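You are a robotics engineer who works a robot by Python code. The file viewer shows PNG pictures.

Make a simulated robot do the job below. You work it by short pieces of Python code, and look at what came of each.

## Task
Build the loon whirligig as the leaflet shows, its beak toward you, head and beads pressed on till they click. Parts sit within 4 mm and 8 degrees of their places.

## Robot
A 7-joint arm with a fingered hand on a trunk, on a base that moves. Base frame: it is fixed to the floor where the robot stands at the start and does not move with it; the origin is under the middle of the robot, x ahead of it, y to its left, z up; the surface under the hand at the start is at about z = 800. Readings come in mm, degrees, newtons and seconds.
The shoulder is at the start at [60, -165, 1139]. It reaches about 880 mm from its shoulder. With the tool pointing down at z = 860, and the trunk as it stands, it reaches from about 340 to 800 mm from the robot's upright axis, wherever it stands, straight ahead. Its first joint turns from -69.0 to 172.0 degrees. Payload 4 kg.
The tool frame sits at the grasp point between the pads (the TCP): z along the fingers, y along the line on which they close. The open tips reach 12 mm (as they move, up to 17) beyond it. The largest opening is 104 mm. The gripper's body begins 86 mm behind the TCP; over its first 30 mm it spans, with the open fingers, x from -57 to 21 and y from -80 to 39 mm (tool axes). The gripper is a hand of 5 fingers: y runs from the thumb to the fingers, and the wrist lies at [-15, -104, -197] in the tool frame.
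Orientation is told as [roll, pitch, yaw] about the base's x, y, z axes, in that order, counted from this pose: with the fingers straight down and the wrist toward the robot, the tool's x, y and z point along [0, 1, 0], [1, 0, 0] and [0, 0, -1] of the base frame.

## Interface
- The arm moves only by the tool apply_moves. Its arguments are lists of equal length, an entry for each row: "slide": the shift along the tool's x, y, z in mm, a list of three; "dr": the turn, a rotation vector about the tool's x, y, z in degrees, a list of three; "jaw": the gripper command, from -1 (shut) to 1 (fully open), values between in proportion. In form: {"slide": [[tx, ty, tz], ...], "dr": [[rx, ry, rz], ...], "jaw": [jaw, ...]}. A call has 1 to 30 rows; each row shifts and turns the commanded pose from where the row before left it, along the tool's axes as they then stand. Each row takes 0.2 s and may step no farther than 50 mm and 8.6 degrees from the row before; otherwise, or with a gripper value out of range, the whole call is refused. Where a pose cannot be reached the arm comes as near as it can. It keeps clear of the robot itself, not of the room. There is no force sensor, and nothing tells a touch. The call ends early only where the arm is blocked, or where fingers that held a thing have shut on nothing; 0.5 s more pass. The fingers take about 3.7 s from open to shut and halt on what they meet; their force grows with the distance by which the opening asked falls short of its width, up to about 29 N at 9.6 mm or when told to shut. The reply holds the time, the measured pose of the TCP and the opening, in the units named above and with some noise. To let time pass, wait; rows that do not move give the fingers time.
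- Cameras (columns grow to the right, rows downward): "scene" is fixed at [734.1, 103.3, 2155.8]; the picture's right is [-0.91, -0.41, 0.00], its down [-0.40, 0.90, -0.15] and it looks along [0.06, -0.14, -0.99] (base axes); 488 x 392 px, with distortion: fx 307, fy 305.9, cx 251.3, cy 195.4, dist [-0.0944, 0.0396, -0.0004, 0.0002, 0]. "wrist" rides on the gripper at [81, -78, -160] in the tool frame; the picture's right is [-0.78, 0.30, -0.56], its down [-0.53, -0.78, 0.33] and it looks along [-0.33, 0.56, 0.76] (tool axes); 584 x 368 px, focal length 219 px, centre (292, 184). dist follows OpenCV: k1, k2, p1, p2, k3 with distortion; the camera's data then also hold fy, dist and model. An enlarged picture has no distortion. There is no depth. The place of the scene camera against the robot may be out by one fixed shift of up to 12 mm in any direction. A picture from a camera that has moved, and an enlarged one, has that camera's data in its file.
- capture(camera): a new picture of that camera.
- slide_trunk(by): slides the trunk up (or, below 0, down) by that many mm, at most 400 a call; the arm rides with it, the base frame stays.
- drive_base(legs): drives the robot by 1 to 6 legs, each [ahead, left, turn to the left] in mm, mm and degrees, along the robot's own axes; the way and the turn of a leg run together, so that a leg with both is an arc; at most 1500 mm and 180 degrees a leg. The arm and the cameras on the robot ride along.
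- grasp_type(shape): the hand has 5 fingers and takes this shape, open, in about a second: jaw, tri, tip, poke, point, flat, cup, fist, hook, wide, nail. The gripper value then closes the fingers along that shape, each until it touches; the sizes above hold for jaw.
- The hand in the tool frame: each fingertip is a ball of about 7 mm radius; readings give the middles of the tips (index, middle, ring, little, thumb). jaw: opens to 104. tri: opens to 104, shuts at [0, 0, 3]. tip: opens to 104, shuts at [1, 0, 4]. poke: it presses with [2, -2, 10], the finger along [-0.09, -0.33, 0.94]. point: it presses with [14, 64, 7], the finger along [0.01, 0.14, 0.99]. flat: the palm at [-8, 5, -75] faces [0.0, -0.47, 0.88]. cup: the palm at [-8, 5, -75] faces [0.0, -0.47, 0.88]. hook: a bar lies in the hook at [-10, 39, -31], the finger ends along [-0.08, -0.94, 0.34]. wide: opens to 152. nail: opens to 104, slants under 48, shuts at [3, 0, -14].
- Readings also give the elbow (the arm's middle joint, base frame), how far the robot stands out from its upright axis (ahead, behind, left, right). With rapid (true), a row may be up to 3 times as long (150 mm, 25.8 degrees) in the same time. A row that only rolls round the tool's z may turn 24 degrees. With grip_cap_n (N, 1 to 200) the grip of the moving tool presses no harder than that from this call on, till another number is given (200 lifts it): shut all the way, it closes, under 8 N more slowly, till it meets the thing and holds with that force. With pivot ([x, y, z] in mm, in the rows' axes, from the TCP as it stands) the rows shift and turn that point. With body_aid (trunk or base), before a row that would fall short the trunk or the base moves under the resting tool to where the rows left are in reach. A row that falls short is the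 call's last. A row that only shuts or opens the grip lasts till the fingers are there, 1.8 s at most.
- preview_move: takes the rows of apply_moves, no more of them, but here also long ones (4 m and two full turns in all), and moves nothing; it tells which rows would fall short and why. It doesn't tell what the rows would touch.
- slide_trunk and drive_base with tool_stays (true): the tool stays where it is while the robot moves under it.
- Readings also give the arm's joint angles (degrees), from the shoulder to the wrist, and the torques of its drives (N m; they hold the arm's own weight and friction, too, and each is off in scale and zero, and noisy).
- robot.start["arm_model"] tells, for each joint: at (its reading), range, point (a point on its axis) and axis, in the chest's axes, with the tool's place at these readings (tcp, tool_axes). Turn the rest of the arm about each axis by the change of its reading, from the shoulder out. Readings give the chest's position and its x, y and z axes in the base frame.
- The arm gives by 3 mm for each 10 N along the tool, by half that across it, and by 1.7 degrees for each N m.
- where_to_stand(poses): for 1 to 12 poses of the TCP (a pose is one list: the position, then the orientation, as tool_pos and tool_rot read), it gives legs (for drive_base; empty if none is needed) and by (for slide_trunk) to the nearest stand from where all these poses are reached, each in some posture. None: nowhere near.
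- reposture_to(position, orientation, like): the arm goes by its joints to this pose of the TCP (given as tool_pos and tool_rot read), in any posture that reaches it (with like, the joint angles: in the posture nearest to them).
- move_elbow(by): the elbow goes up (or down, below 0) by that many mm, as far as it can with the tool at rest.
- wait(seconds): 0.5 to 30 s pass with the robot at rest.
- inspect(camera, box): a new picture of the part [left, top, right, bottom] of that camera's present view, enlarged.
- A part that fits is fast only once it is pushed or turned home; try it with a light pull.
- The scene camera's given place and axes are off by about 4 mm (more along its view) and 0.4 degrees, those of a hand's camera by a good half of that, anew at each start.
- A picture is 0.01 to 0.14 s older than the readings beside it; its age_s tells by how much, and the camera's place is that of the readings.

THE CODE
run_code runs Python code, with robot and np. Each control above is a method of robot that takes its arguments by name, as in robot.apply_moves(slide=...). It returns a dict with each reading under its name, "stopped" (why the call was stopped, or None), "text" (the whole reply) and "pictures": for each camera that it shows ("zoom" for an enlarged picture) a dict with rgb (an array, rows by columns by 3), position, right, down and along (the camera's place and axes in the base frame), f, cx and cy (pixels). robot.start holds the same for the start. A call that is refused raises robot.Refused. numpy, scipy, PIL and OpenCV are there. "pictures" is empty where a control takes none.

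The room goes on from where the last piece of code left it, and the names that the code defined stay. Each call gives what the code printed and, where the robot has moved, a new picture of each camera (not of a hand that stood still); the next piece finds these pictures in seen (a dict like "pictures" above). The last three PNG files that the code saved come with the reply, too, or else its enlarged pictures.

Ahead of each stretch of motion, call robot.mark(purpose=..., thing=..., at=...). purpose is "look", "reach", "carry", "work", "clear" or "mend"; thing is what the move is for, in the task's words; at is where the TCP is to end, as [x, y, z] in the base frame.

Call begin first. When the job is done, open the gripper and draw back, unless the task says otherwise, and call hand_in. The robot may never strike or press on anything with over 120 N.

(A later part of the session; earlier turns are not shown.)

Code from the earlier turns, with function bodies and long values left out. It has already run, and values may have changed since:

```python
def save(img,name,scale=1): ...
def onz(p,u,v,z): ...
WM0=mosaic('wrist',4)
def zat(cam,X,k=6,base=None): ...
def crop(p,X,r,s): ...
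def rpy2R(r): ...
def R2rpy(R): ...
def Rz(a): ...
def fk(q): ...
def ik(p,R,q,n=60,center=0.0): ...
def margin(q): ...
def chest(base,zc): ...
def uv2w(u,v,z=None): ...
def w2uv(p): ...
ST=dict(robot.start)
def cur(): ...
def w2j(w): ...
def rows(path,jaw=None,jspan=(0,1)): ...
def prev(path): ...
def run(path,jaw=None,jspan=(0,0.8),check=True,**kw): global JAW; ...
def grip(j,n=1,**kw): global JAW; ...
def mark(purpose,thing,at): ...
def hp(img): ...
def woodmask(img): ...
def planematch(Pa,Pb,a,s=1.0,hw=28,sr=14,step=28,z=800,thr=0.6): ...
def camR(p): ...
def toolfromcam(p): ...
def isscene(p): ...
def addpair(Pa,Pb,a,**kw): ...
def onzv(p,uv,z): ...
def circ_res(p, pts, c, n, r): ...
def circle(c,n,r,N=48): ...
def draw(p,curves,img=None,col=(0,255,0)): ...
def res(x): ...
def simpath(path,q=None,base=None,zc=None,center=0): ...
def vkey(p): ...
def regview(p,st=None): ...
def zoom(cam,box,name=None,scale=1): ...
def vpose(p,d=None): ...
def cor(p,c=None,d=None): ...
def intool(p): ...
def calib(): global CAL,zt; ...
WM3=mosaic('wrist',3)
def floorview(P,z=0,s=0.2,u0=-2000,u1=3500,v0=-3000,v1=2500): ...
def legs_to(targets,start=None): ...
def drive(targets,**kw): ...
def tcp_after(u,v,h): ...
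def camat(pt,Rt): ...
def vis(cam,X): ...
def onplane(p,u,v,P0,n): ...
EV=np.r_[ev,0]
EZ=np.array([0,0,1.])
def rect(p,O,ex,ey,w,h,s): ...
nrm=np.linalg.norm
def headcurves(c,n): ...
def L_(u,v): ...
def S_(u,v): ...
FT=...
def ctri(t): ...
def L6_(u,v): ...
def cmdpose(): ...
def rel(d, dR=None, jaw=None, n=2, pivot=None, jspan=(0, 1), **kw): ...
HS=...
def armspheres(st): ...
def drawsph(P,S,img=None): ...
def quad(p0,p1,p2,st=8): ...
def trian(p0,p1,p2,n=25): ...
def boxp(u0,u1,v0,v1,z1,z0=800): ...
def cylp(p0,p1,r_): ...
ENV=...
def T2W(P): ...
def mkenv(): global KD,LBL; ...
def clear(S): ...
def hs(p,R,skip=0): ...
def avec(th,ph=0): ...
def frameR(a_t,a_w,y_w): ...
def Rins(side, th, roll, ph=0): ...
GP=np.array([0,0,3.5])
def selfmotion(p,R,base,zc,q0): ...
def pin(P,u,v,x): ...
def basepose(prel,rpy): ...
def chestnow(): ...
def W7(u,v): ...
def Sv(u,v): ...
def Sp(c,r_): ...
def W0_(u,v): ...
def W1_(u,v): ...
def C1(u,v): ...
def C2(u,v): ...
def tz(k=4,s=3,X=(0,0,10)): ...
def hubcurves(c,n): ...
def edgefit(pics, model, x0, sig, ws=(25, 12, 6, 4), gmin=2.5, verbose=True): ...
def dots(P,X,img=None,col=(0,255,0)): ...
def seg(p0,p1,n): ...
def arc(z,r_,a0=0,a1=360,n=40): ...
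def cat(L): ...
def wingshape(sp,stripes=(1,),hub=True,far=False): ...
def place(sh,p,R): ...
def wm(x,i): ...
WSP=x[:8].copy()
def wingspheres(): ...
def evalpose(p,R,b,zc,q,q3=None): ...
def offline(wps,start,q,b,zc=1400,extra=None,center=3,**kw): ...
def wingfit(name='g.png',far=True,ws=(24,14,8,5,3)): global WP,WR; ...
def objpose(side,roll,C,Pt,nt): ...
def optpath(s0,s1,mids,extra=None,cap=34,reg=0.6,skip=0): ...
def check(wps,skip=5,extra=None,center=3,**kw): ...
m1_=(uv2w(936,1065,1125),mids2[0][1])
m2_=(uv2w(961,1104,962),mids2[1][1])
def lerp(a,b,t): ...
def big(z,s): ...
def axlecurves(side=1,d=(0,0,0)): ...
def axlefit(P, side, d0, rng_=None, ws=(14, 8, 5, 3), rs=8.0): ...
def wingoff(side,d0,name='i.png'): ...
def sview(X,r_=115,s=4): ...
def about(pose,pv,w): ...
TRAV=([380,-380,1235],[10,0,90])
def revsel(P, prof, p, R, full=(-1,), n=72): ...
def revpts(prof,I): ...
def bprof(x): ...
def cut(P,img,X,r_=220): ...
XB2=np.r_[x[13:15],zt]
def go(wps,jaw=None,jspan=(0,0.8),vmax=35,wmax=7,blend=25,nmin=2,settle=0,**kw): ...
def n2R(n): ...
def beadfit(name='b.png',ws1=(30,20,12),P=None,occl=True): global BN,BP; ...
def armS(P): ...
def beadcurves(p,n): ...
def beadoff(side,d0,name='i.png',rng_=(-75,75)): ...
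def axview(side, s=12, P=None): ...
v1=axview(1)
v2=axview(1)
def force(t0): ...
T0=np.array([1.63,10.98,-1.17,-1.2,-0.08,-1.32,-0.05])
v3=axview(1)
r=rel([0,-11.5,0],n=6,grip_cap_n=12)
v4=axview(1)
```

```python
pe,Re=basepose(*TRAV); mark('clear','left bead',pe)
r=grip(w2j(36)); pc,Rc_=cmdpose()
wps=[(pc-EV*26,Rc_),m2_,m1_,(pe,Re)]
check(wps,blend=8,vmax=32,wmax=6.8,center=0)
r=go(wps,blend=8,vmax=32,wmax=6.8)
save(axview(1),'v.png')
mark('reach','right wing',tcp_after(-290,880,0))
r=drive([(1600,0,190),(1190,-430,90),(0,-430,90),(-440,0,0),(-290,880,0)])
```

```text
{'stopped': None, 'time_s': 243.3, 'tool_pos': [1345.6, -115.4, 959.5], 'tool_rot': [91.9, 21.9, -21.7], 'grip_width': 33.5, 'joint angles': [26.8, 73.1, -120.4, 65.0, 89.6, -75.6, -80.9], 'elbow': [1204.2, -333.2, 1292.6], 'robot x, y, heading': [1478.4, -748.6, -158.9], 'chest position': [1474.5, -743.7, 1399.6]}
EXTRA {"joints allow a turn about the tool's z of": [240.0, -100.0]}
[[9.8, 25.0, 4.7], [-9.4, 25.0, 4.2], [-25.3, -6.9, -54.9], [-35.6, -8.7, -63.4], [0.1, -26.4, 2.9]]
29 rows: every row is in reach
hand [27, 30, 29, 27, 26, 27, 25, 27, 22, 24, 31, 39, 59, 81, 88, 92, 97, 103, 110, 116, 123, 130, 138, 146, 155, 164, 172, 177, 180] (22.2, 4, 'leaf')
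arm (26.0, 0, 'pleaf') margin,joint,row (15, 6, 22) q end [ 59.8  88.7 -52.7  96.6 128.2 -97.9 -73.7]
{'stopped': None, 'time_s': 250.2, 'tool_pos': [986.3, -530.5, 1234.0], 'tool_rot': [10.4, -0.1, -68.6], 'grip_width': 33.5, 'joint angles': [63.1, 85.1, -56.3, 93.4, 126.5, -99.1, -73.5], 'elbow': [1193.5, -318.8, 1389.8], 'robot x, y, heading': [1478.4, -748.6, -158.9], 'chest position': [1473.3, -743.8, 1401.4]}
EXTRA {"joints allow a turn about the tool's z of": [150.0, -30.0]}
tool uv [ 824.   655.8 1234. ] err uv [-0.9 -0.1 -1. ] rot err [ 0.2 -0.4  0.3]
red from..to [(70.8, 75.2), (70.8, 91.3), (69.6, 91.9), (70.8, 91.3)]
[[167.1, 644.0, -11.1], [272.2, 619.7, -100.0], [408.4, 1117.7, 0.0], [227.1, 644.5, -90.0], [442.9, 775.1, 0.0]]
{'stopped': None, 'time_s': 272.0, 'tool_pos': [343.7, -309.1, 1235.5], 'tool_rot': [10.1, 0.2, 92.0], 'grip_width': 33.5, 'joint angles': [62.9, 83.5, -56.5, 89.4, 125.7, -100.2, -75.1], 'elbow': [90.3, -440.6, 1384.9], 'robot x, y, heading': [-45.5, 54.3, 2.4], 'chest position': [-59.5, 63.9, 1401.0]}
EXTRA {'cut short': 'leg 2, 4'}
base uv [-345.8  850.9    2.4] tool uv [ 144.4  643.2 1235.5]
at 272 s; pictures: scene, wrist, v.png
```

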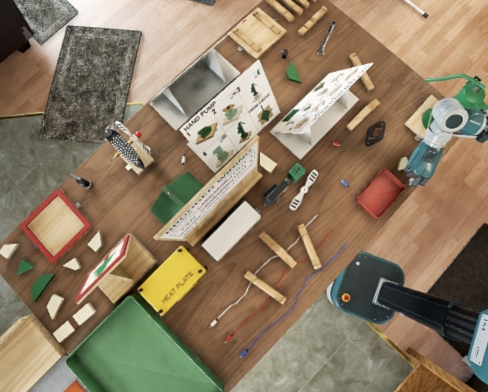

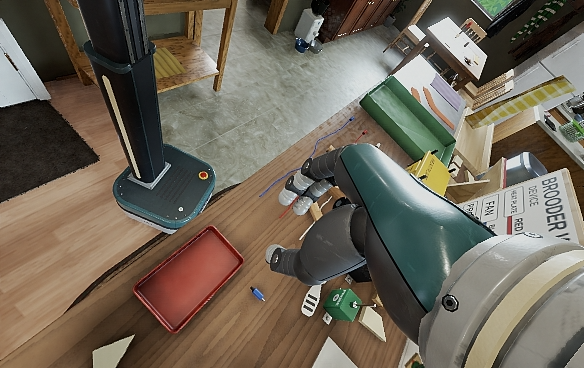

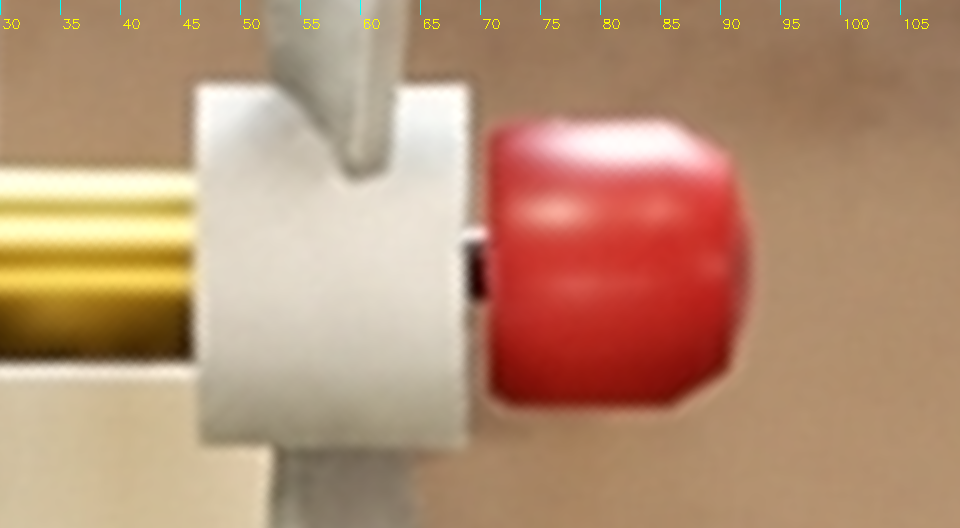

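```python
X1=ctri(FT['hub1'])[0]
pics=[cor(crop(zat('scene',X1,6),X1,160,2)),cor(WM0),cor(WM3)]
m=lambda x,i: place(wingshape(WSP,(1,-1)),np.r_[x[1+2*i:3+2*i],822.7],Rz(x[0]))
x=edgefit(pics,m,np.r_[79,X1[:2],X1[:2],X1[:2]],[3]+[2]*6,ws=(8,5,3)); print(x[0],[w2uv(x[1+2*i:3+2*i]) for i in range(3)])
HUB1=np.r_[np.mean(x[1:].reshape(3,2),0),822.7]; Y1=x[0]
yw=Rz(Y1-90+4)@[1,0,0]
RG1=frameR(avec(0,9),-EZ,yw.copy()); pg=HUB1-[0,0,9.2]-RG1@GP-yw*2.5
print(w2uv(pg),R2rpy(RG1),clear(hs(pg,RG1,3)))
wps=[(pg+[0,0,120]-yw*45,RG1),(pg+[0,0,26]-yw*10,RG1)]
check(wps+[(pg,RG1)],center=0)
```

```text
edges [(176, 176), (176, 176), (176, 176)] med px 0.16
80.66376363861602 [array([367. , 831.5]), array([367. , 831.5]), array([366.4, 830.6])]
[363.9 830.4 817. ] [ 0.  -9.  -5.3] (6.3, 3, 'probe')
20 rows: every row is in reach
hand [376, 360, 338, 316, 295, 275, 252, 227, 204, 180, 156, 133, 111, 92, 75, 64, 42, 18, 10, 6] (6.3, 1, 'probe')
arm (168.1, 0, 'tray') margin,joint,row (18, 6, 0) q end [ 38.3  34.4 -65.3  49.1  12.9 -20.1  62.8]
at 272 s; pictures: scene, wrist, 859_zoom.png
```

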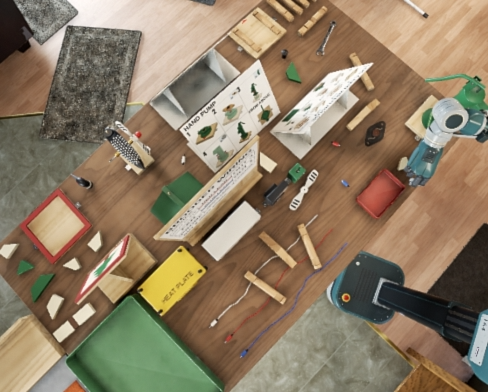

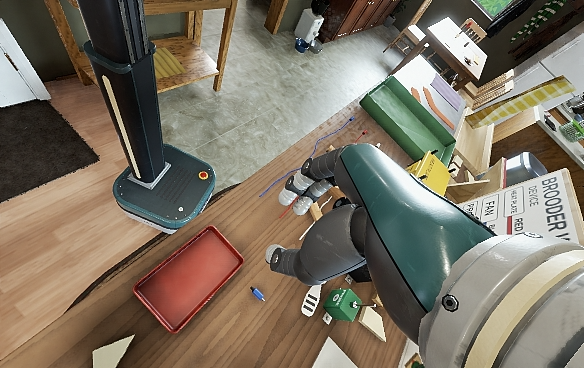

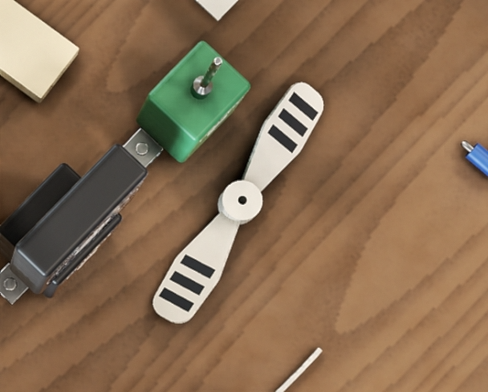

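```python
mark('reach','right wing',pg)
r=go(wps,jaw=w2j(40),settle=2); print(r['fingertips'])
Z=zat('scene',X1,6); save(floorview(cor(Z),850,6,320,460,760,900),'f.png')
G1=tz(5,2.5,(0,5,25)); save(draw(cor(G1),hubcurves(HUB1,EZ)),'g.png',0.8)
```

```text
{'stopped': None, 'time_s': 277.3, 'tool_pos': [604.8, -207.2, 843.6], 'tool_rot': [0.0, -9.1, -5.4], 'grip_width': 37.2, 'joint angles': [37.9, 36.2, -63.6, 53.5, 16.1, -23.4, 59.1], 'elbow': [212.7, -284.8, 1181.2], 'robot x, y, heading': [-45.4, 54.5, 2.4], 'chest position': [-57.2, 66.0, 1402.1]}
EXTRA {"joints allow a turn about the tool's z of": [90.0, -20.0]}
tool uv [354.7 828.5 843.6] err uv [0.5 0.6 0.6] rot err [ 0.  -0.1 -0.1]
[[8.3, 27.0, 4.0], [-7.6, 27.1, 5.5], [-25.3, -6.9, -54.9], [-36.3, -8.0, -62.5], [-0.1, -28.1, 2.7]]
at 277 s; pictures: scene, wrist, f.png, g.png
```

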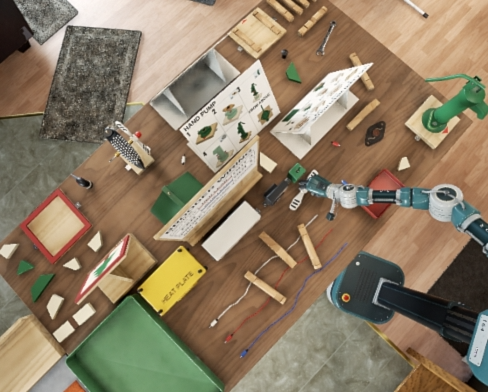

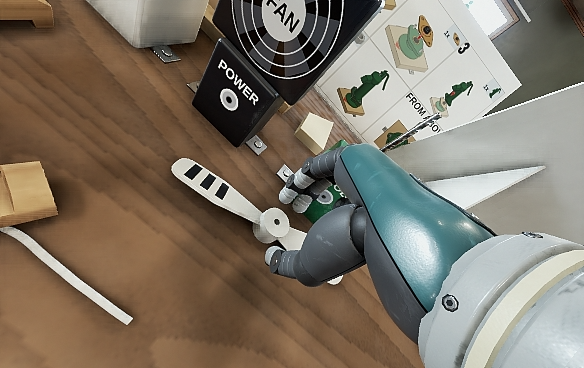

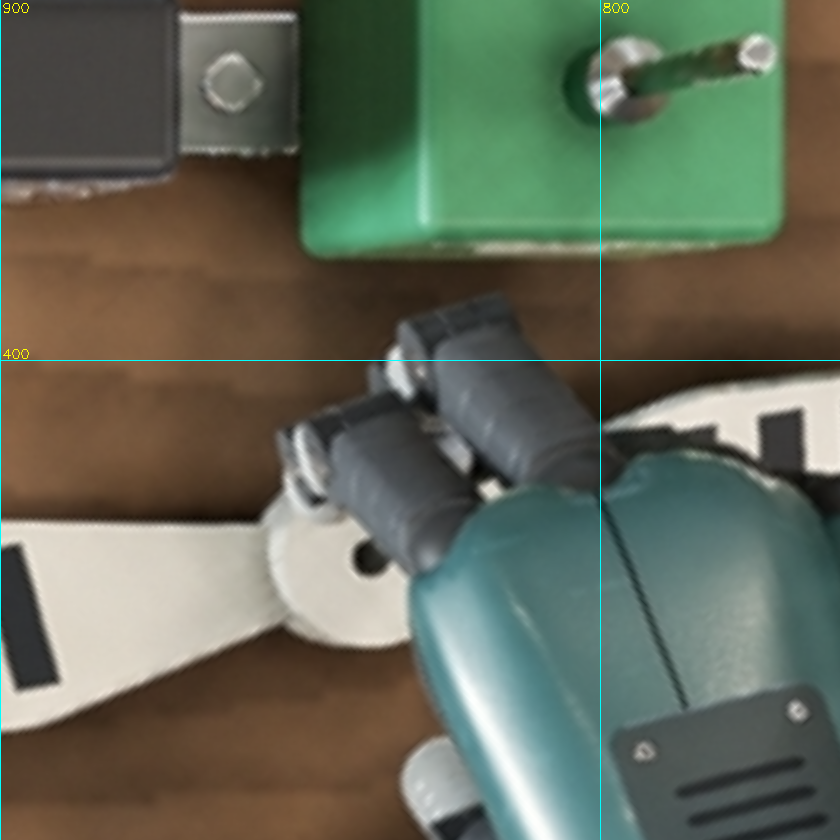

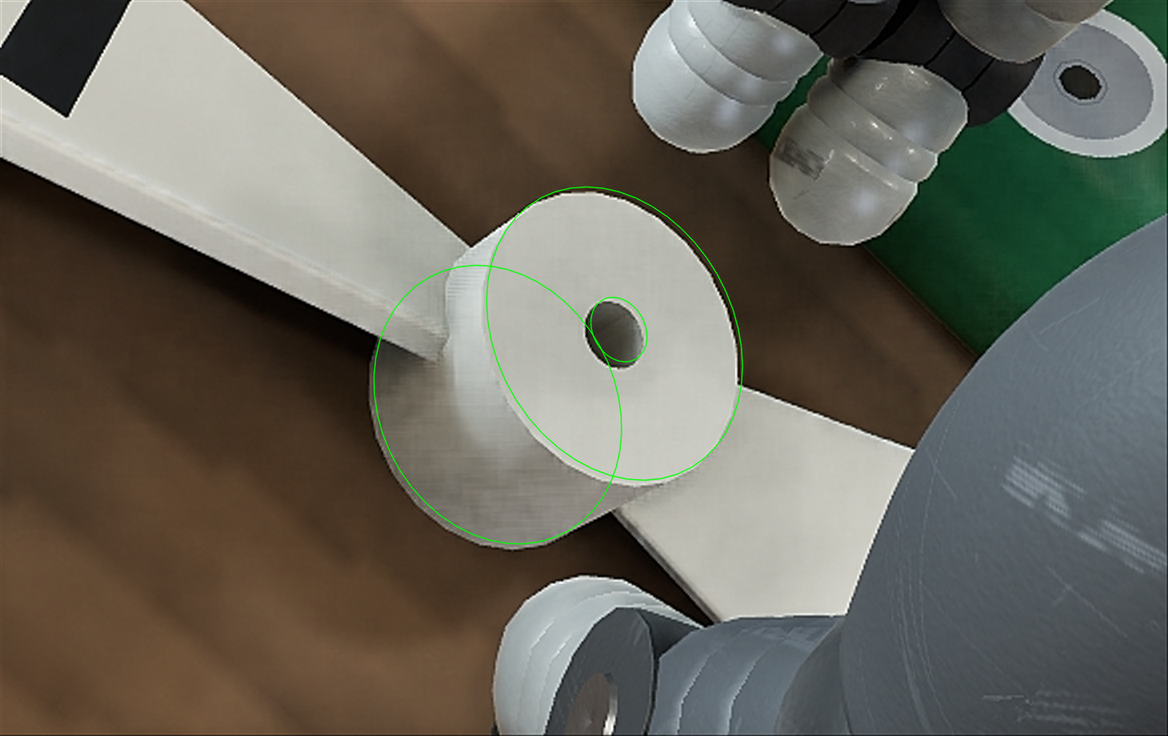

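```python
HS[6]=(-9,50,-32,10); HS[4]=(-9,36,-8,9); HS[8]=(-9,38,-54,11)
H1c=onz(cor(G1),614/.8,334/.8,822.7); print(w2uv(H1c))
pg=H1c-[0,0,9.0]-RG1@GP-yw*15
r=go([(pg+[0,0,22],RG1),(pg,RG1)],jaw=w2j(62),jspan=(0,0.35),vmax=6,blend=2,settle=2); print(r['fingertips'])
Z=zat('scene',X1,6); save(floorview(cor(Z),850,6,320,460,760,900),'f.png',0.8)
pt,Rt=cur(); WP=Rt.T@(H1c-pt); WR=Rt.T@Rz(Y1); wingfit(far=False)
```

```text
[366.  831.3 822.7]
{'stopped': None, 'time_s': 279.3, 'tool_pos': [601.0, -206.8, 818.6], 'tool_rot': [0.0, -9.0, -5.5], 'grip_width': 61.6, 'joint angles': [36.9, 32.8, -62.8, 47.1, 13.8, -19.5, 59.8], 'elbow': [212.0, -267.9, 1172.9], 'robot x, y, heading': [-45.4, 54.5, 2.4], 'chest position': [-57.2, 65.6, 1400.9]}
EXTRA {"joints allow a turn about the tool's z of": [80.0, -20.0]}
tool uv [351.  827.6 818.6] err uv [0.1 0.2 1.4] rot err [ 0.  -0.  -0.2]
[[8.7, 38.6, 4.4], [-8.1, 37.0, 3.9], [-25.3, -6.9, -54.9], [-36.3, -8.0, -62.5], [1.1, -39.0, 2.9]]
edges [(67, 68), (122, 122)] med px 0.22
wing in hand [-0.51, 16.83, -1.8] axis [ -0.    9.  -56.6] blade [57.2  3.9  0.6]
at 279 s; pictures: scene, wrist, f.png, g.png
```

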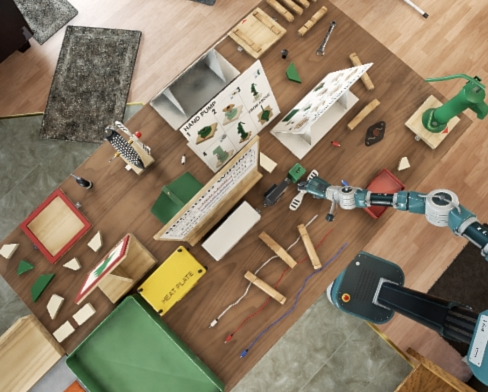

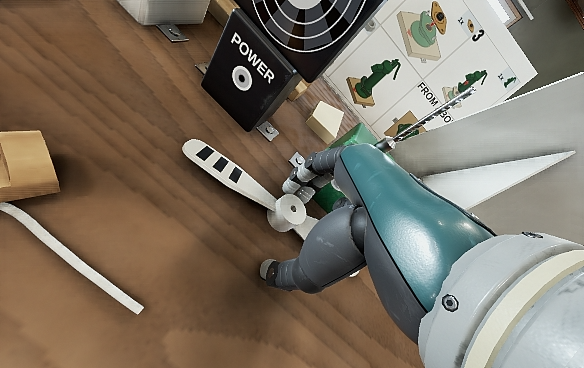

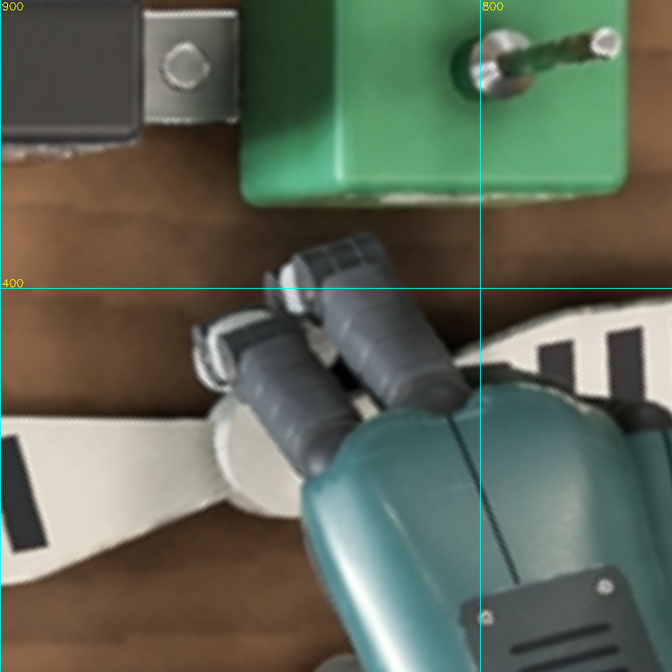

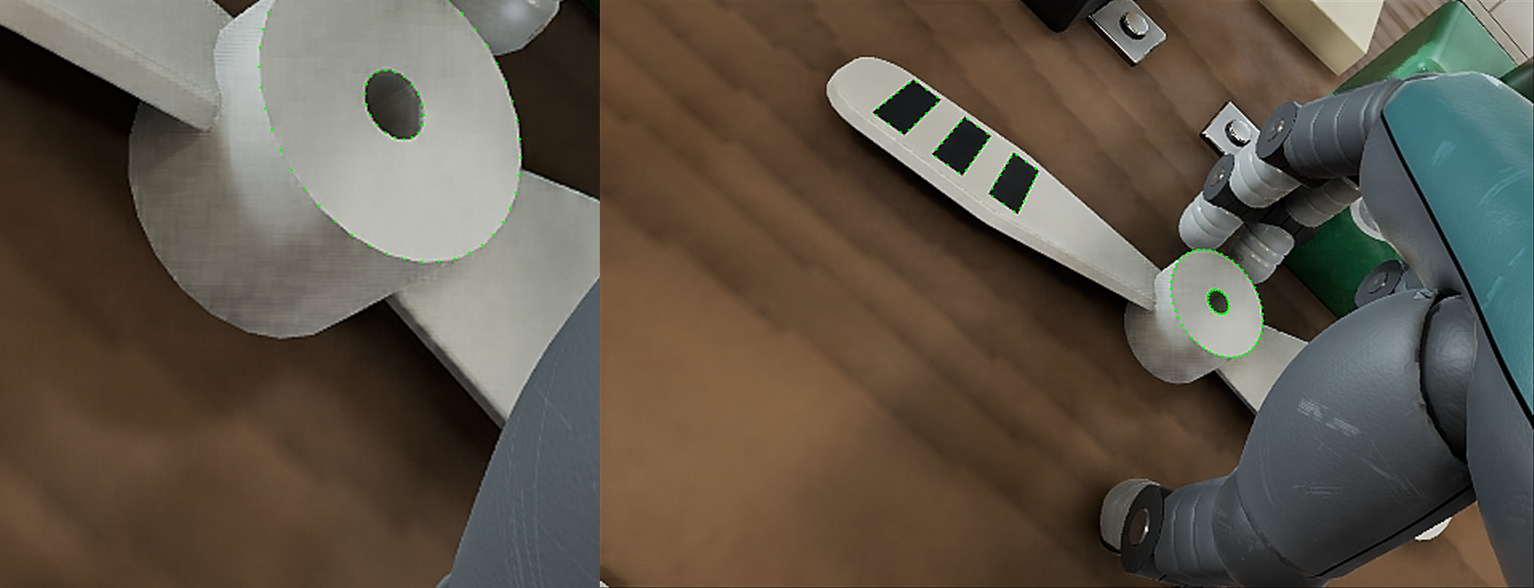

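```python
d=Rz(20)@yw*6
r=rel([d[0],d[1],-1.5],jaw=w2j(24),n=9,grip_cap_n=7.5); print(r['fingertips'])
r=grip(-1)
pt,Rt=cur(); WP=np.array([0,1,-6.]); WR=Rt.T@Rz(Y1); wingfit(far=False,ws=(40,28,18,10,5,3))
```

```text
{'stopped': None, 'time_s': 283.4, 'tool_pos': [607.5, -208.4, 815.2], 'tool_rot': [0.0, -9.2, -5.4], 'grip_width': 26.6, 'joint angles': [38.2, 31.3, -63.7, 43.6, 15.1, -17.8, 58.6], 'elbow': [223.3, -259.3, 1169.9], 'robot x, y, heading': [-45.4, 54.5, 2.4], 'chest position': [-57.9, 66.3, 1400.4]}
EXTRA {"joints allow a turn about the tool's z of": [70.0, -10.0]}
tool uv [357.7 828.3 815.2] moved [ 6.7  0.7 -3.4] turned [ 0.1 -0.2  0.1]
[[9.1, 21.6, 4.0], [-8.4, 20.2, 3.1], [-24.6, -7.9, -60.8], [-36.0, -7.7, -67.2], [0.4, -18.0, 2.1]]
{'stopped': None, 'time_s': 283.9, 'tool_pos': [607.0, -208.5, 815.1], 'tool_rot': [0.0, -9.1, -5.4], 'grip_width': 26.7, 'joint angles': [38.0, 31.4, -63.6, 43.7, 14.9, -17.9, 58.7], 'elbow': [221.7, -258.7, 1171.7], 'robot x, y, heading': [-45.4, 54.5, 2.4], 'chest position': [-57.9, 66.3, 1400.4]}
EXTRA {"joints allow a turn about the tool's z of": [70.0, -10.0]}
[[9.1, 21.6, 4.0], [-8.4, 20.2, 3.1], [-24.9, -7.0, -63.2], [-36.0, -7.1, -69.3], [-0.4, -16.5, 2.1]]
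edges [(66, 68), (99, 122)] med px 0.37
wing in hand [0.81, 4.2, -7.3] axis [  0.3   7.4 -56.8] blade [57.2  3.2  0.8]
at 284 s; pictures: scene, wrist, g.png
```

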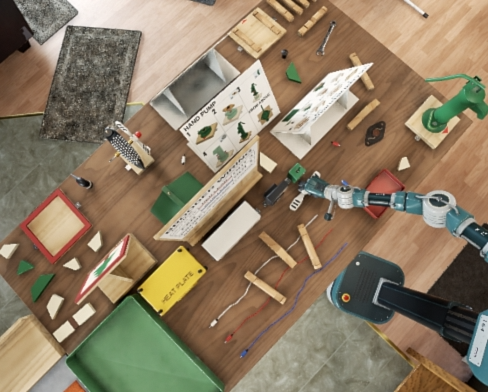

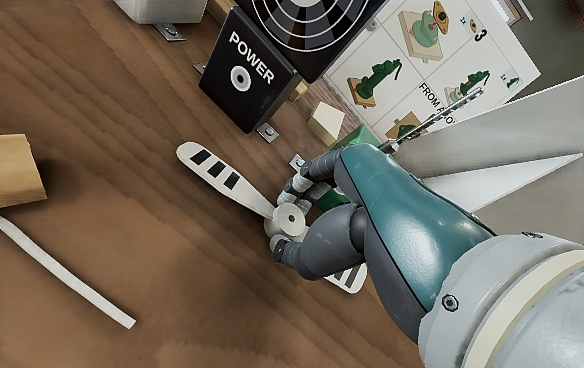

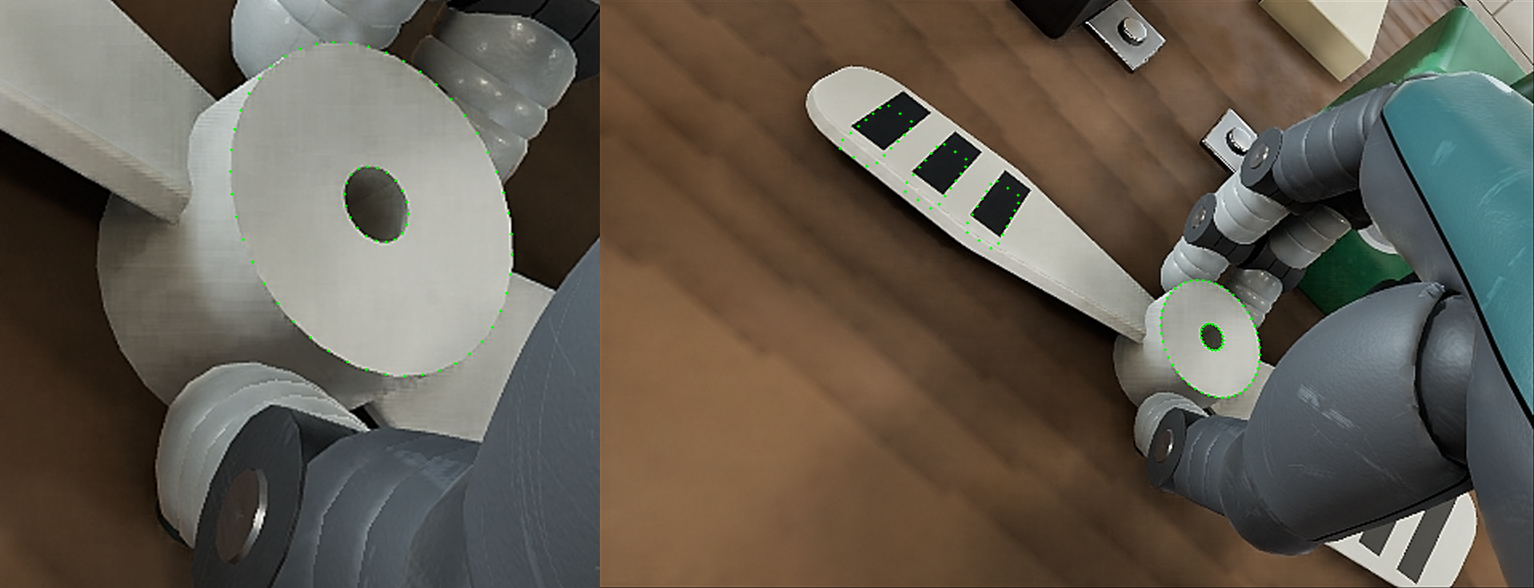

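```python
WR=WR@Rz(-4); wingfit(far=False,ws=(14,8,5,3))
Pw=tz(2.2,2,(35,0,5)); print('ring PIP',pin(Pw,(1381-600)/.8,281/.8,-21))
HS[13]=(-27,30,-38,10)
ENV['wingR']=ENV['wingL']*[1,-1,1]+[0,2*1254.2,0]; ENV['beadL']=cylp((1019,1162,961),(1019,1184,961),12); mkenv()
Ho=HS.copy(); Ho[[0,1,3,4],1]+=3; Ho[[2,18],1]-=2; Ho[[5,6],1]+=2
out=[]
for th in (0,10,15,20,25,30):
  for ph in (0,8):
    best=[]
    for az in range(200,345,10):
        R=frameR(avec(th,ph),-EZ,Rz(az-20)@np.array([1.,0,0])); p=XB2+[0,0,10]-R@GP
        S=np.c_[p+Ho[5:,:3]@R.T,Ho[5:,3]]; best.append((clear(S),az))
    print(th,ph,sorted(best,reverse=True)[:3])
```

```text
edges [(66, 68), (122, 122)] med px 0.24
wing in hand [0.75, 4.27, -7.17] axis [  0.4   7.2 -56.8] blade [56.9  6.9  1.3]
ring PIP [-21.   24.1 -38.5]
0 0 [((-7.5, 7, 'brood'), 210), ((-7.9, 1, 'brood'), 200), ((-8.0, 21, 'brood'), 240)]
0 8 [((-2.9, 1, 'brood'), 200), ((-4.6, 1, 'brood'), 210), ((-6.6, 1, 'brood'), 220)]
10 0 [((-2.3, 9, 'brood'), 270), ((-4.7, 9, 'brood'), 260), ((-4.7, 8, 'brood'), 210)]
10 8 [((-2.1, 7, 'brood'), 270), ((-3.9, 9, 'brood'), 260), ((-5.0, 9, 'brood'), 250)]
15 0 [((2.9, 22, 'brood'), 280), ((2.2, 9, 'brood'), 270), ((-0.9, 9, 'brood'), 260)]
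15 8 [((2.6, 9, 'brood'), 270), ((0.8, 9, 'brood'), 260), ((-0.1, 9, 'brood'), 250)]
20 0 [((10.6, 9, 'brood'), 280), ((7.1, 9, 'brood'), 270), ((3.9, 9, 'brood'), 260)]
20 8 [((8.9, 9, 'brood'), 280), ((6.8, 9, 'brood'), 270), ((4.9, 9, 'brood'), 260)]
25 0 [((15.4, 22, 'brood'), 290), ((15.4, 9, 'brood'), 280), ((11.8, 9, 'brood'), 270)]
25 8 [((13.9, 9, 'brood'), 280), ((11.7, 9, 'brood'), 270), ((9.8, 9, 'brood'), 260)]
30 0 [((18.5, 13, 'table'), 290), ((18.5, 13, 'table'), 280), ((17.0, 9, 'brood'), 270)]
30 8 [((13.6, 13, 'table'), 290), ((13.6, 13, 'table'), 260), ((13.5, 13, 'table'), 280)]
at 284 s; pictures: g.png
```

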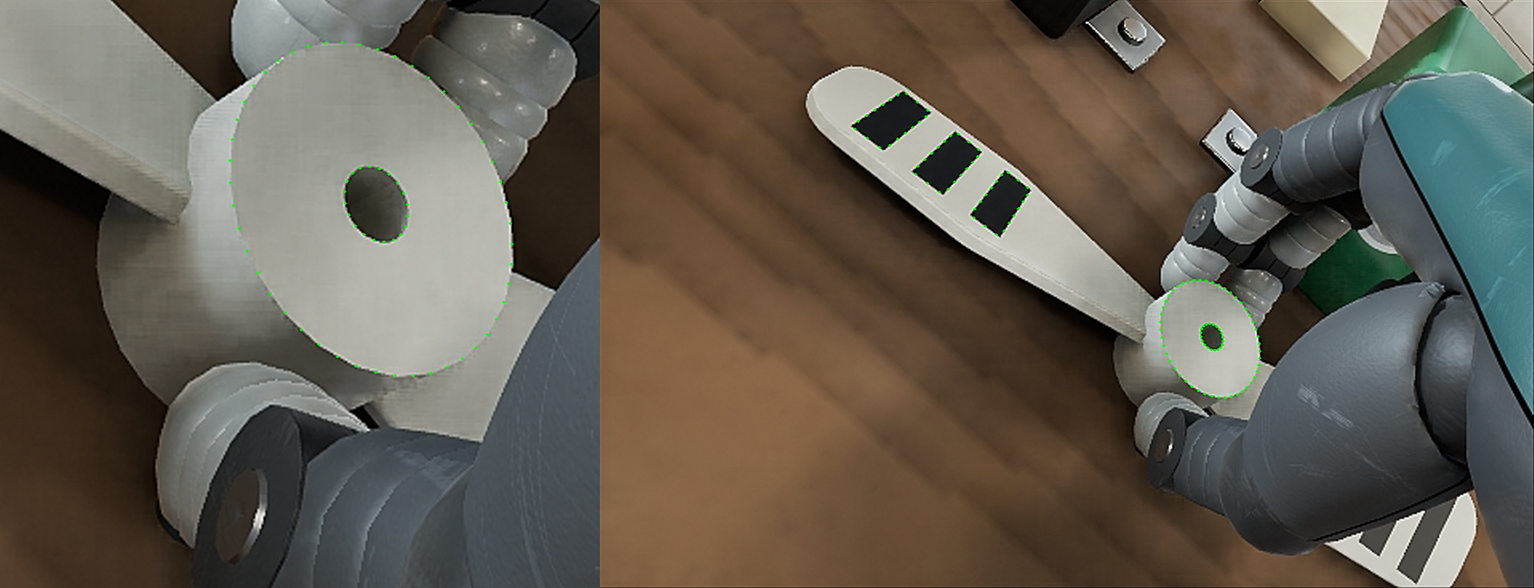

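```python
P1=objpose(-1,0,uv2w(1019.2,1254.2+85,961),WP,WR[:,2])
RB2=frameR(avec(20,0),-EZ,Rz(280-20)@np.array([1.,0,0])); P2=(XB2+[0,0,10.3]-RB2@GP,RB2)
P3=(uv2w(1019,1340,961),Rins(-1,20,20)); P4=(uv2w(1095,1503,836),rpy2R([0,0,-100])); P5=(uv2w(1094,1254,1045),rpy2R([0,0,-110]))
for P_ in (P1,P2,P3,P4,P5): print(w2uv(P_[0]+P_[1]@[-15,-104,-197]),clear(hs(*P_,9)))
def bodyclear(P_,b,zc):
    S=hs(*P_); L=(S[:,:3]-uv2w(b[0],b[1],0))@Rz(b[2])
    def bx(lo,hi): return (nrm(np.maximum(np.maximum(np.array(lo)-L,L-np.array(hi)),0),axis=1)-S[:,3]).min()
    return min(bx([-150,-70,0],[40,70,zc]),bx([-130,-130,zc-200],[100,130,zc+300]))
res_=[]
for u in (1280,1330,1400,1480,1560):
  for v in (900,1000,1100,1200,1300):
    for h in (160,190):
      for zc in (1400,1280):
        o=[]
        for P_ in (P1,P2,P3,P4,P5):
            c,Rc=chest((*uv2w(u,v),h),zc); q,e=ik(Rc.T@(P_[0]-c),Rc.T@P_[1],[45,45,-70,80,90,-50,-20],n=25,center=5)
            o.append(int(min(margin(q)-e,clear(armS(c+fk(q)[2]@Rc.T))[0]-10,bodyclear(P_,(u,v,h),zc)-30)))
        res_.append((o,u,v,h,zc))
print('all'); [print(r_) for r_ in sorted(res_,key=lambda r_:-min(r_[0]))[:5]]
print('1,2,3'); [print(r_) for r_ in sorted(res_,key=lambda r_:-min(r_[0][:3]))[:6]]
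print('3,4,5'); _=[print(r_) for r_ in sorted(res_,key=lambda r_:-min(r_[0][2:]))[:6]]
```

```text
[1150.4 1513.9  943.8] (14.1, 9, 'wingR')
[ 663.7 1139.6 1004.4] (10.6, 5, 'brood')
[1098.5 1530.2 1046.6] (25.7, 9, 'wingR')
[1062.  1602.8 1033. ] (-4.8, 6, 'head')
[1078.9 1358.  1242. ] (17.2, 9, 'wingR')
all
([9, 4, 6, 1, 4], 1400, 1000, 190, 1280)
([10, 0, 5, 23, 5], 1330, 1000, 160, 1280)
([11, 5, -1, 19, 21], 1330, 900, 160, 1280)
([9, 0, 5, 7, -2], 1400, 1100, 190, 1280)
([6, -5, 6, 3, -9], 1330, 900, 190, 1280)
1,2,3
([9, 4, 6, 1, 4], 1400, 1000, 190, 1280)
([8, 10, 3, -99, 10], 1330, 1000, 190, 1400)
([8, 45, 2, -109, 10], 1280, 1000, 190, 1400)
([9, 31, 2, 48, -59], 1280, 1200, 190, 1400)
([9, 2, 2, -72, -1], 1330, 1100, 190, 1400)
([9, 43, 1, -85, -17], 1280, 1100, 190, 1400)
3,4,5
([19, -391, 46, 52, 45], 1560, 1300, 160, 1400)
([22, -331, 46, 47, 39], 1560, 1300, 160, 1280)
([15, -286, 40, 40, 36], 1560, 1200, 160, 1280)
([16, -345, 33, 44, 42], 1560, 1200, 160, 1400)
([18, -321, 49, 61, 28], 1480, 1300, 160, 1400)
([13, -251, 27, 30, 38], 1560, 1100, 160, 1280)
at 284 s; pictures: none, as the robot has not moved
```

```python
p,R=cur(); pe,Re=basepose([540,-250,1240],[15,-15,0]); WP0=WP.copy()
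wps=[(p+[0,0,100]-yw*30,R),(pe,Re)]
check(wps,extra=wingspheres(),center=0)
mark('carry','right wing',pe)
r=go(wps); print(r['fingertips']); wingfit(far=False)
assert nrm(WP-WP0)<2.5
SA=(1510,1340,160)
mark('carry','right wing',tcp_after(*SA))
r=drive([(-440,0,0),(0,-430,80),(1190,-430,80),(1620,0,160),SA]); print(r['fingertips'])
wingfit(far=False)
```

```text
15 rows: every row is in reach
hand [10, 16, 37, 57, 67, 86, 112, 141, 172, 204, 236, 265, 278, 283, 286] (10.3, 1, 'probe')
arm (172.5, 0, 'tray') margin,joint,row (23, 4, 14) q end [ 50.5  82.9 -48.6 120.6  62.4 -44.2  49.3]
held [9, 31, 58, 69, 89, 107, 118, 136, 157, 181, 205, 231, 250, 264, 271] (9.5, 7, 'table')
{'stopped': None, 'time_s': 288.1, 'tool_pos': [505.1, -173.1, 1239.4], 'tool_rot': [15.0, -14.9, 2.3], 'grip_width': 24.8, 'joint angles': [50.4, 78.9, -48.7, 117.0, 61.9, -45.9, 47.5], 'elbow': [110.9, -434.7, 1360.0], 'robot x, y, heading': [-45.4, 54.5, 2.4], 'chest position': [-58.4, 63.6, 1402.6]}
EXTRA {"joints allow a turn about the tool's z of": [130.0, -200.0]}
tool uv [ 249.4  826.3 1239.4] err uv [ 0.6 -0.2 -0.6] rot err [-0.   0.1 -0.1]
[[9.1, 21.6, 4.0], [-9.5, 20.1, 3.8], [-25.0, -5.1, -65.2], [-37.2, -4.4, -69.1], [-0.4, -16.5, 2.1]]
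edges [(60, 68), (116, 122)] med px 0.23
wing in hand [0.66, 4.17, -6.66] axis [  0.7   7.7 -56.8] blade [56.9  6.8  1.7]
[[-396.6, -759.0, -2.4], [-166.3, -647.2, 80.0], [-208.1, -1171.7, 0.0], [-58.4, -657.9, 80.0], [108.3, -1340.1, 0.0]]
{'stopped': None, 'time_s': 320.5, 'tool_pos': [1437.3, 304.8, 1238.1], 'tool_rot': [15.2, -15.3, 159.7], 'grip_width': 24.7, 'joint angles': [50.2, 79.6, -47.9, 120.5, 59.3, -47.3, 50.8], 'elbow': [1907.3, 391.4, 1359.0], 'robot x, y, heading': [1859.1, -118.8, 160.1], 'chest position': [1859.2, -115.2, 1400.7]}
EXTRA {'cut short': 'leg 2, 4'}
base uv [1502.5 1342.   160.1] tool uv [ 960.9 1595.1 1238.1]
[[9.1, 21.6, 4.0], [-9.5, 20.1, 3.8], [-25.4, -3.6, -65.3], [-37.2, -4.4, -69.1], [-0.4, -16.5, 2.1]]
edges [(57, 68), (109, 122)] med px 0.25
wing in hand [0.56, 3.91, -6.79] axis [ -1.7   6.9 -56.9] blade [57.   6.1 -0.9]
at 321 s; pictures: scene, wrist, g.png
```

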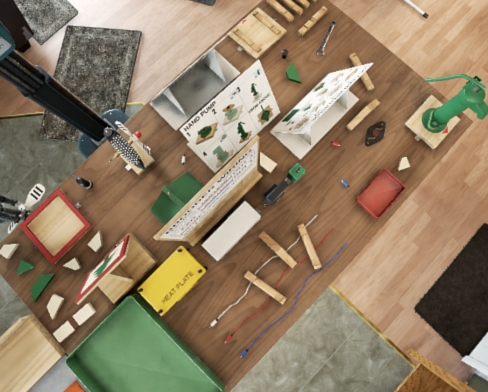

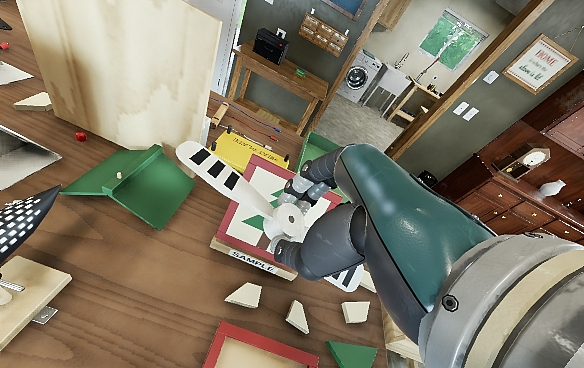

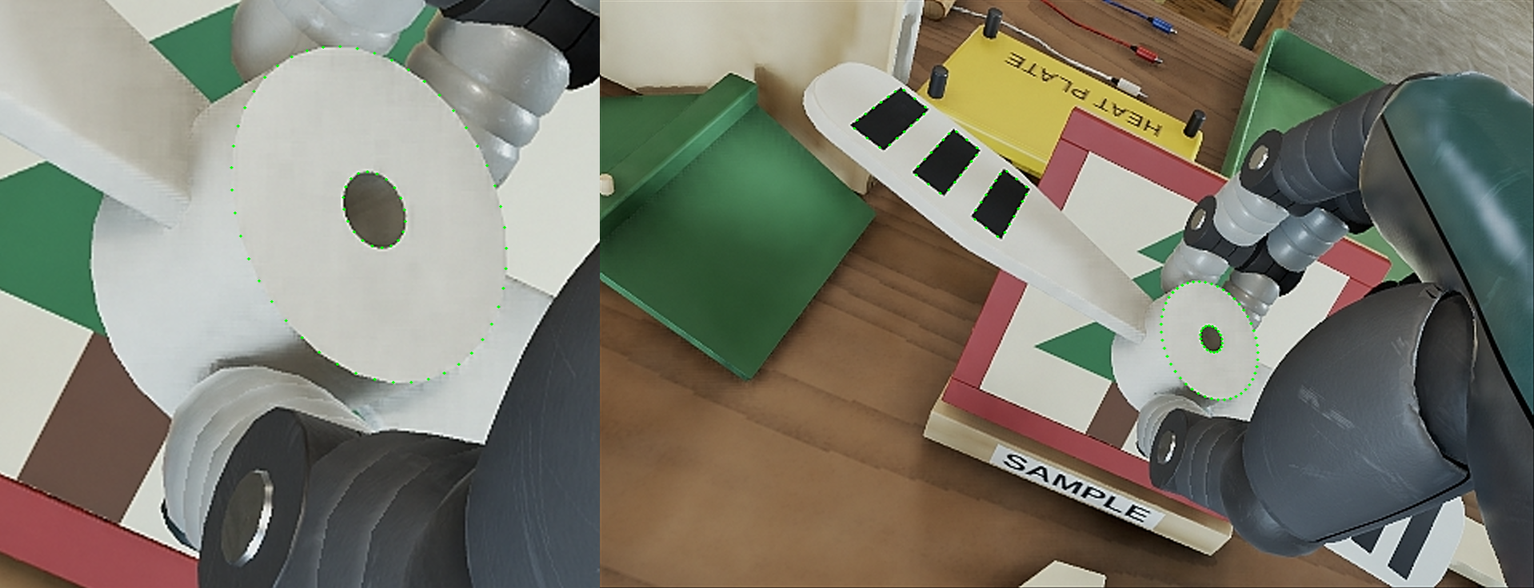

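```python
B12=big(zat('wrist',XB2,6),3)
wr_=ENV.pop('wingR'); mkenv()
pf,Rf=objpose(-1,0,uv2w(1019.2,1254.2+82.5+8+22,961),WP,WR[:,2])
wps=[(pf+EV*55+EZ*30,Rf),(pf,Rf)]
check(wps,extra=wingspheres(),center=0); print(clear(hs(pf-EV*43,Rf,5)))
mark('carry','right wing',pf-EV*43)
r=go(wps,settle=2)
wingfit(far=False)
DA,off=wingoff(-1,[0,0])
```

```text
15 rows: every row is in reach
hand [307, 299, 288, 279, 268, 241, 215, 189, 163, 138, 102, 71, 48, 38, 31] (31.2, 22, 'head')
arm (87.4, 0, 'head') margin,joint,row (19, 4, 0) q end [ 15.2  40.5 -62.5  82.4  33.1  31.2  92.2]
held [300, 294, 287, 263, 227, 192, 159, 129, 103, 84, 75, 61, 35, 16, 6] (6.9, 4, 'axle')
(19.3, 10, 'axle')
{'stopped': None, 'time_s': 324.8, 'tool_pos': [1414.5, 63.5, 960.7], 'tool_rot': [88.3, 0.0, 152.9], 'grip_width': 24.7, 'joint angles': [28.8, 41.7, -83.1, 78.8, 53.7, 38.6, 82.4], 'elbow': [1807.1, 299.3, 1168.8], 'robot x, y, heading': [1859.1, -118.9, 160.1], 'chest position': [1857.3, -114.8, 1399.5]}
EXTRA {"joints allow a turn about the tool's z of": [70.0, -70.0]}
tool uv [1022.3 1360.7  960.7] err uv [0.1 1.2 0.5] rot err [ 0.  -0.  -0.1]
edges [(67, 68), (120, 122)] med px 0.27
wing in hand [1.0, 3.75, -6.85] axis [  0.3   5.6 -57. ] blade [56.9  6.8  1. ]
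edges [(50, 50)] med px 0.68
axle seen shifted [-0.68, -0.82] hub off (u,z) [-0.42, 1.56] gap to tip 10.7 axis [ 1.5 57.2  2. ]
at 325 s; pictures: scene, wrist, g.png, i.png
```

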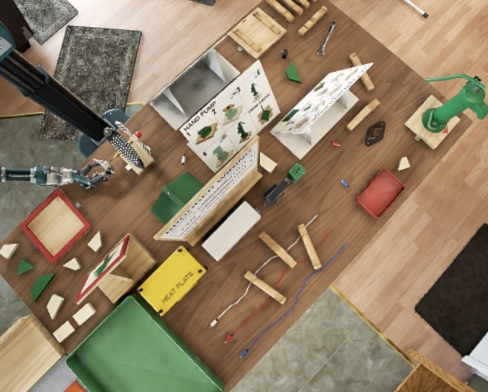

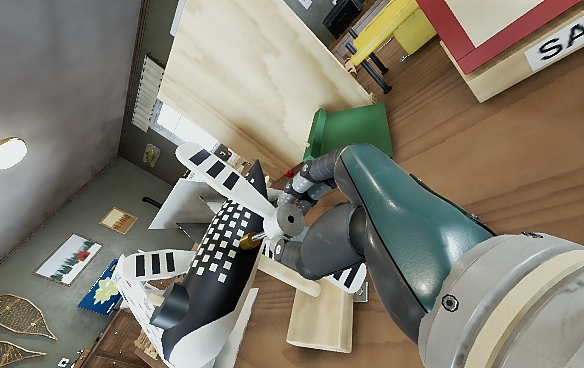

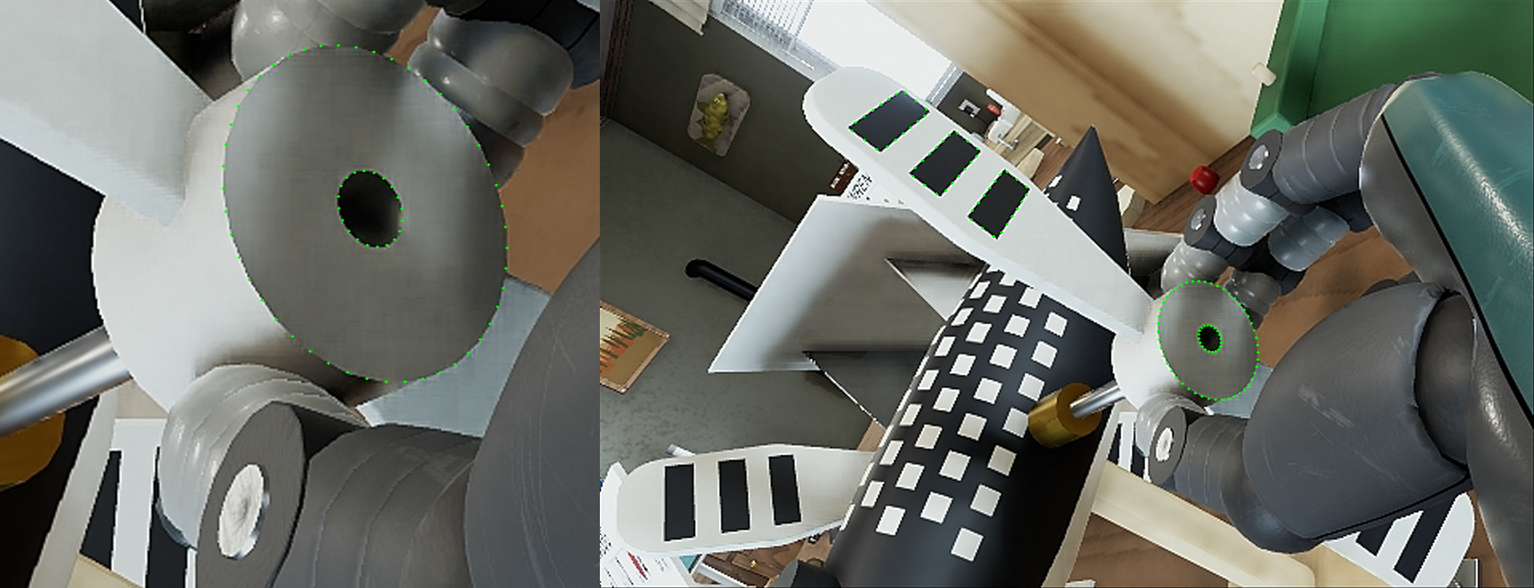

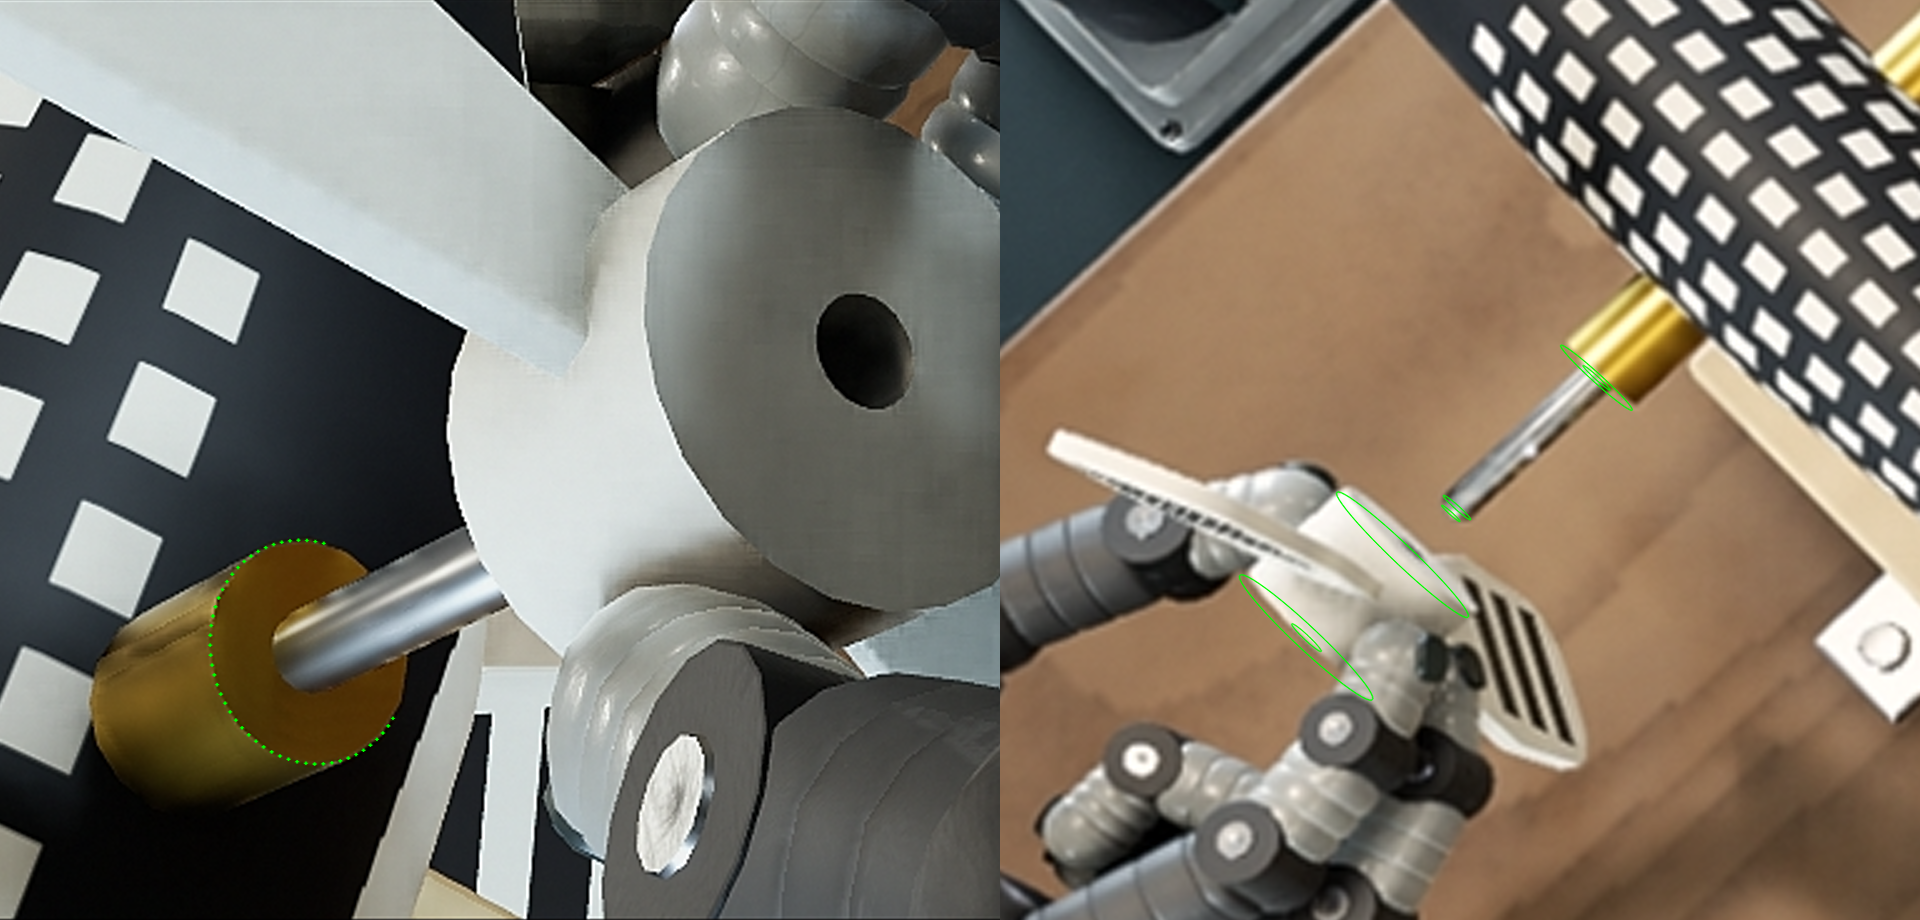

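```python
mark('work','right wing',pf-EV*43)
AXC=np.array([1019.4,1254.0,961.0])
r=rel([1.1,-6,-0.9],dR=[-2,0,1.5],pivot=WP-22*WR[:,2],n=4)
wingfit(far=False)
DA,off=wingoff(-1,DA)
save(axview(-1),'v.png')
```

```text
{'stopped': None, 'time_s': 325.9, 'tool_pos': [1412.9, 57.6, 958.7], 'tool_rot': [90.2, 0.1, 154.3], 'grip_width': 24.7, 'joint angles': [29.7, 40.2, -84.8, 76.3, 51.8, 41.2, 85.8], 'elbow': [1798.2, 292.5, 1163.0], 'robot x, y, heading': [1859.1, -118.9, 160.1], 'chest position': [1857.0, -114.9, 1399.5]}
EXTRA {"joints allow a turn about the tool's z of": [70.0, -60.0]}
tool uv [1022.8 1354.6  958.7] moved [ 0.5 -6.1 -2. ] turned [-1.9  0.1  1.4]
edges [(65, 68), (120, 122)] med px 0.29
wing in hand [1.01, 3.75, -6.87] axis [  0.3   5.7 -57. ] blade [56.9  6.8  1. ]
edges [(47, 50)] med px 0.55
axle seen shifted [-0.85, -1.07] hub off (u,z) [1.01, -0.05] gap to tip 3.8 axis [ 0.  57.3  0.1]
red from..to [None, None, None, None]
at 326 s; pictures: scene, wrist, g.png, i.png, v.png
```

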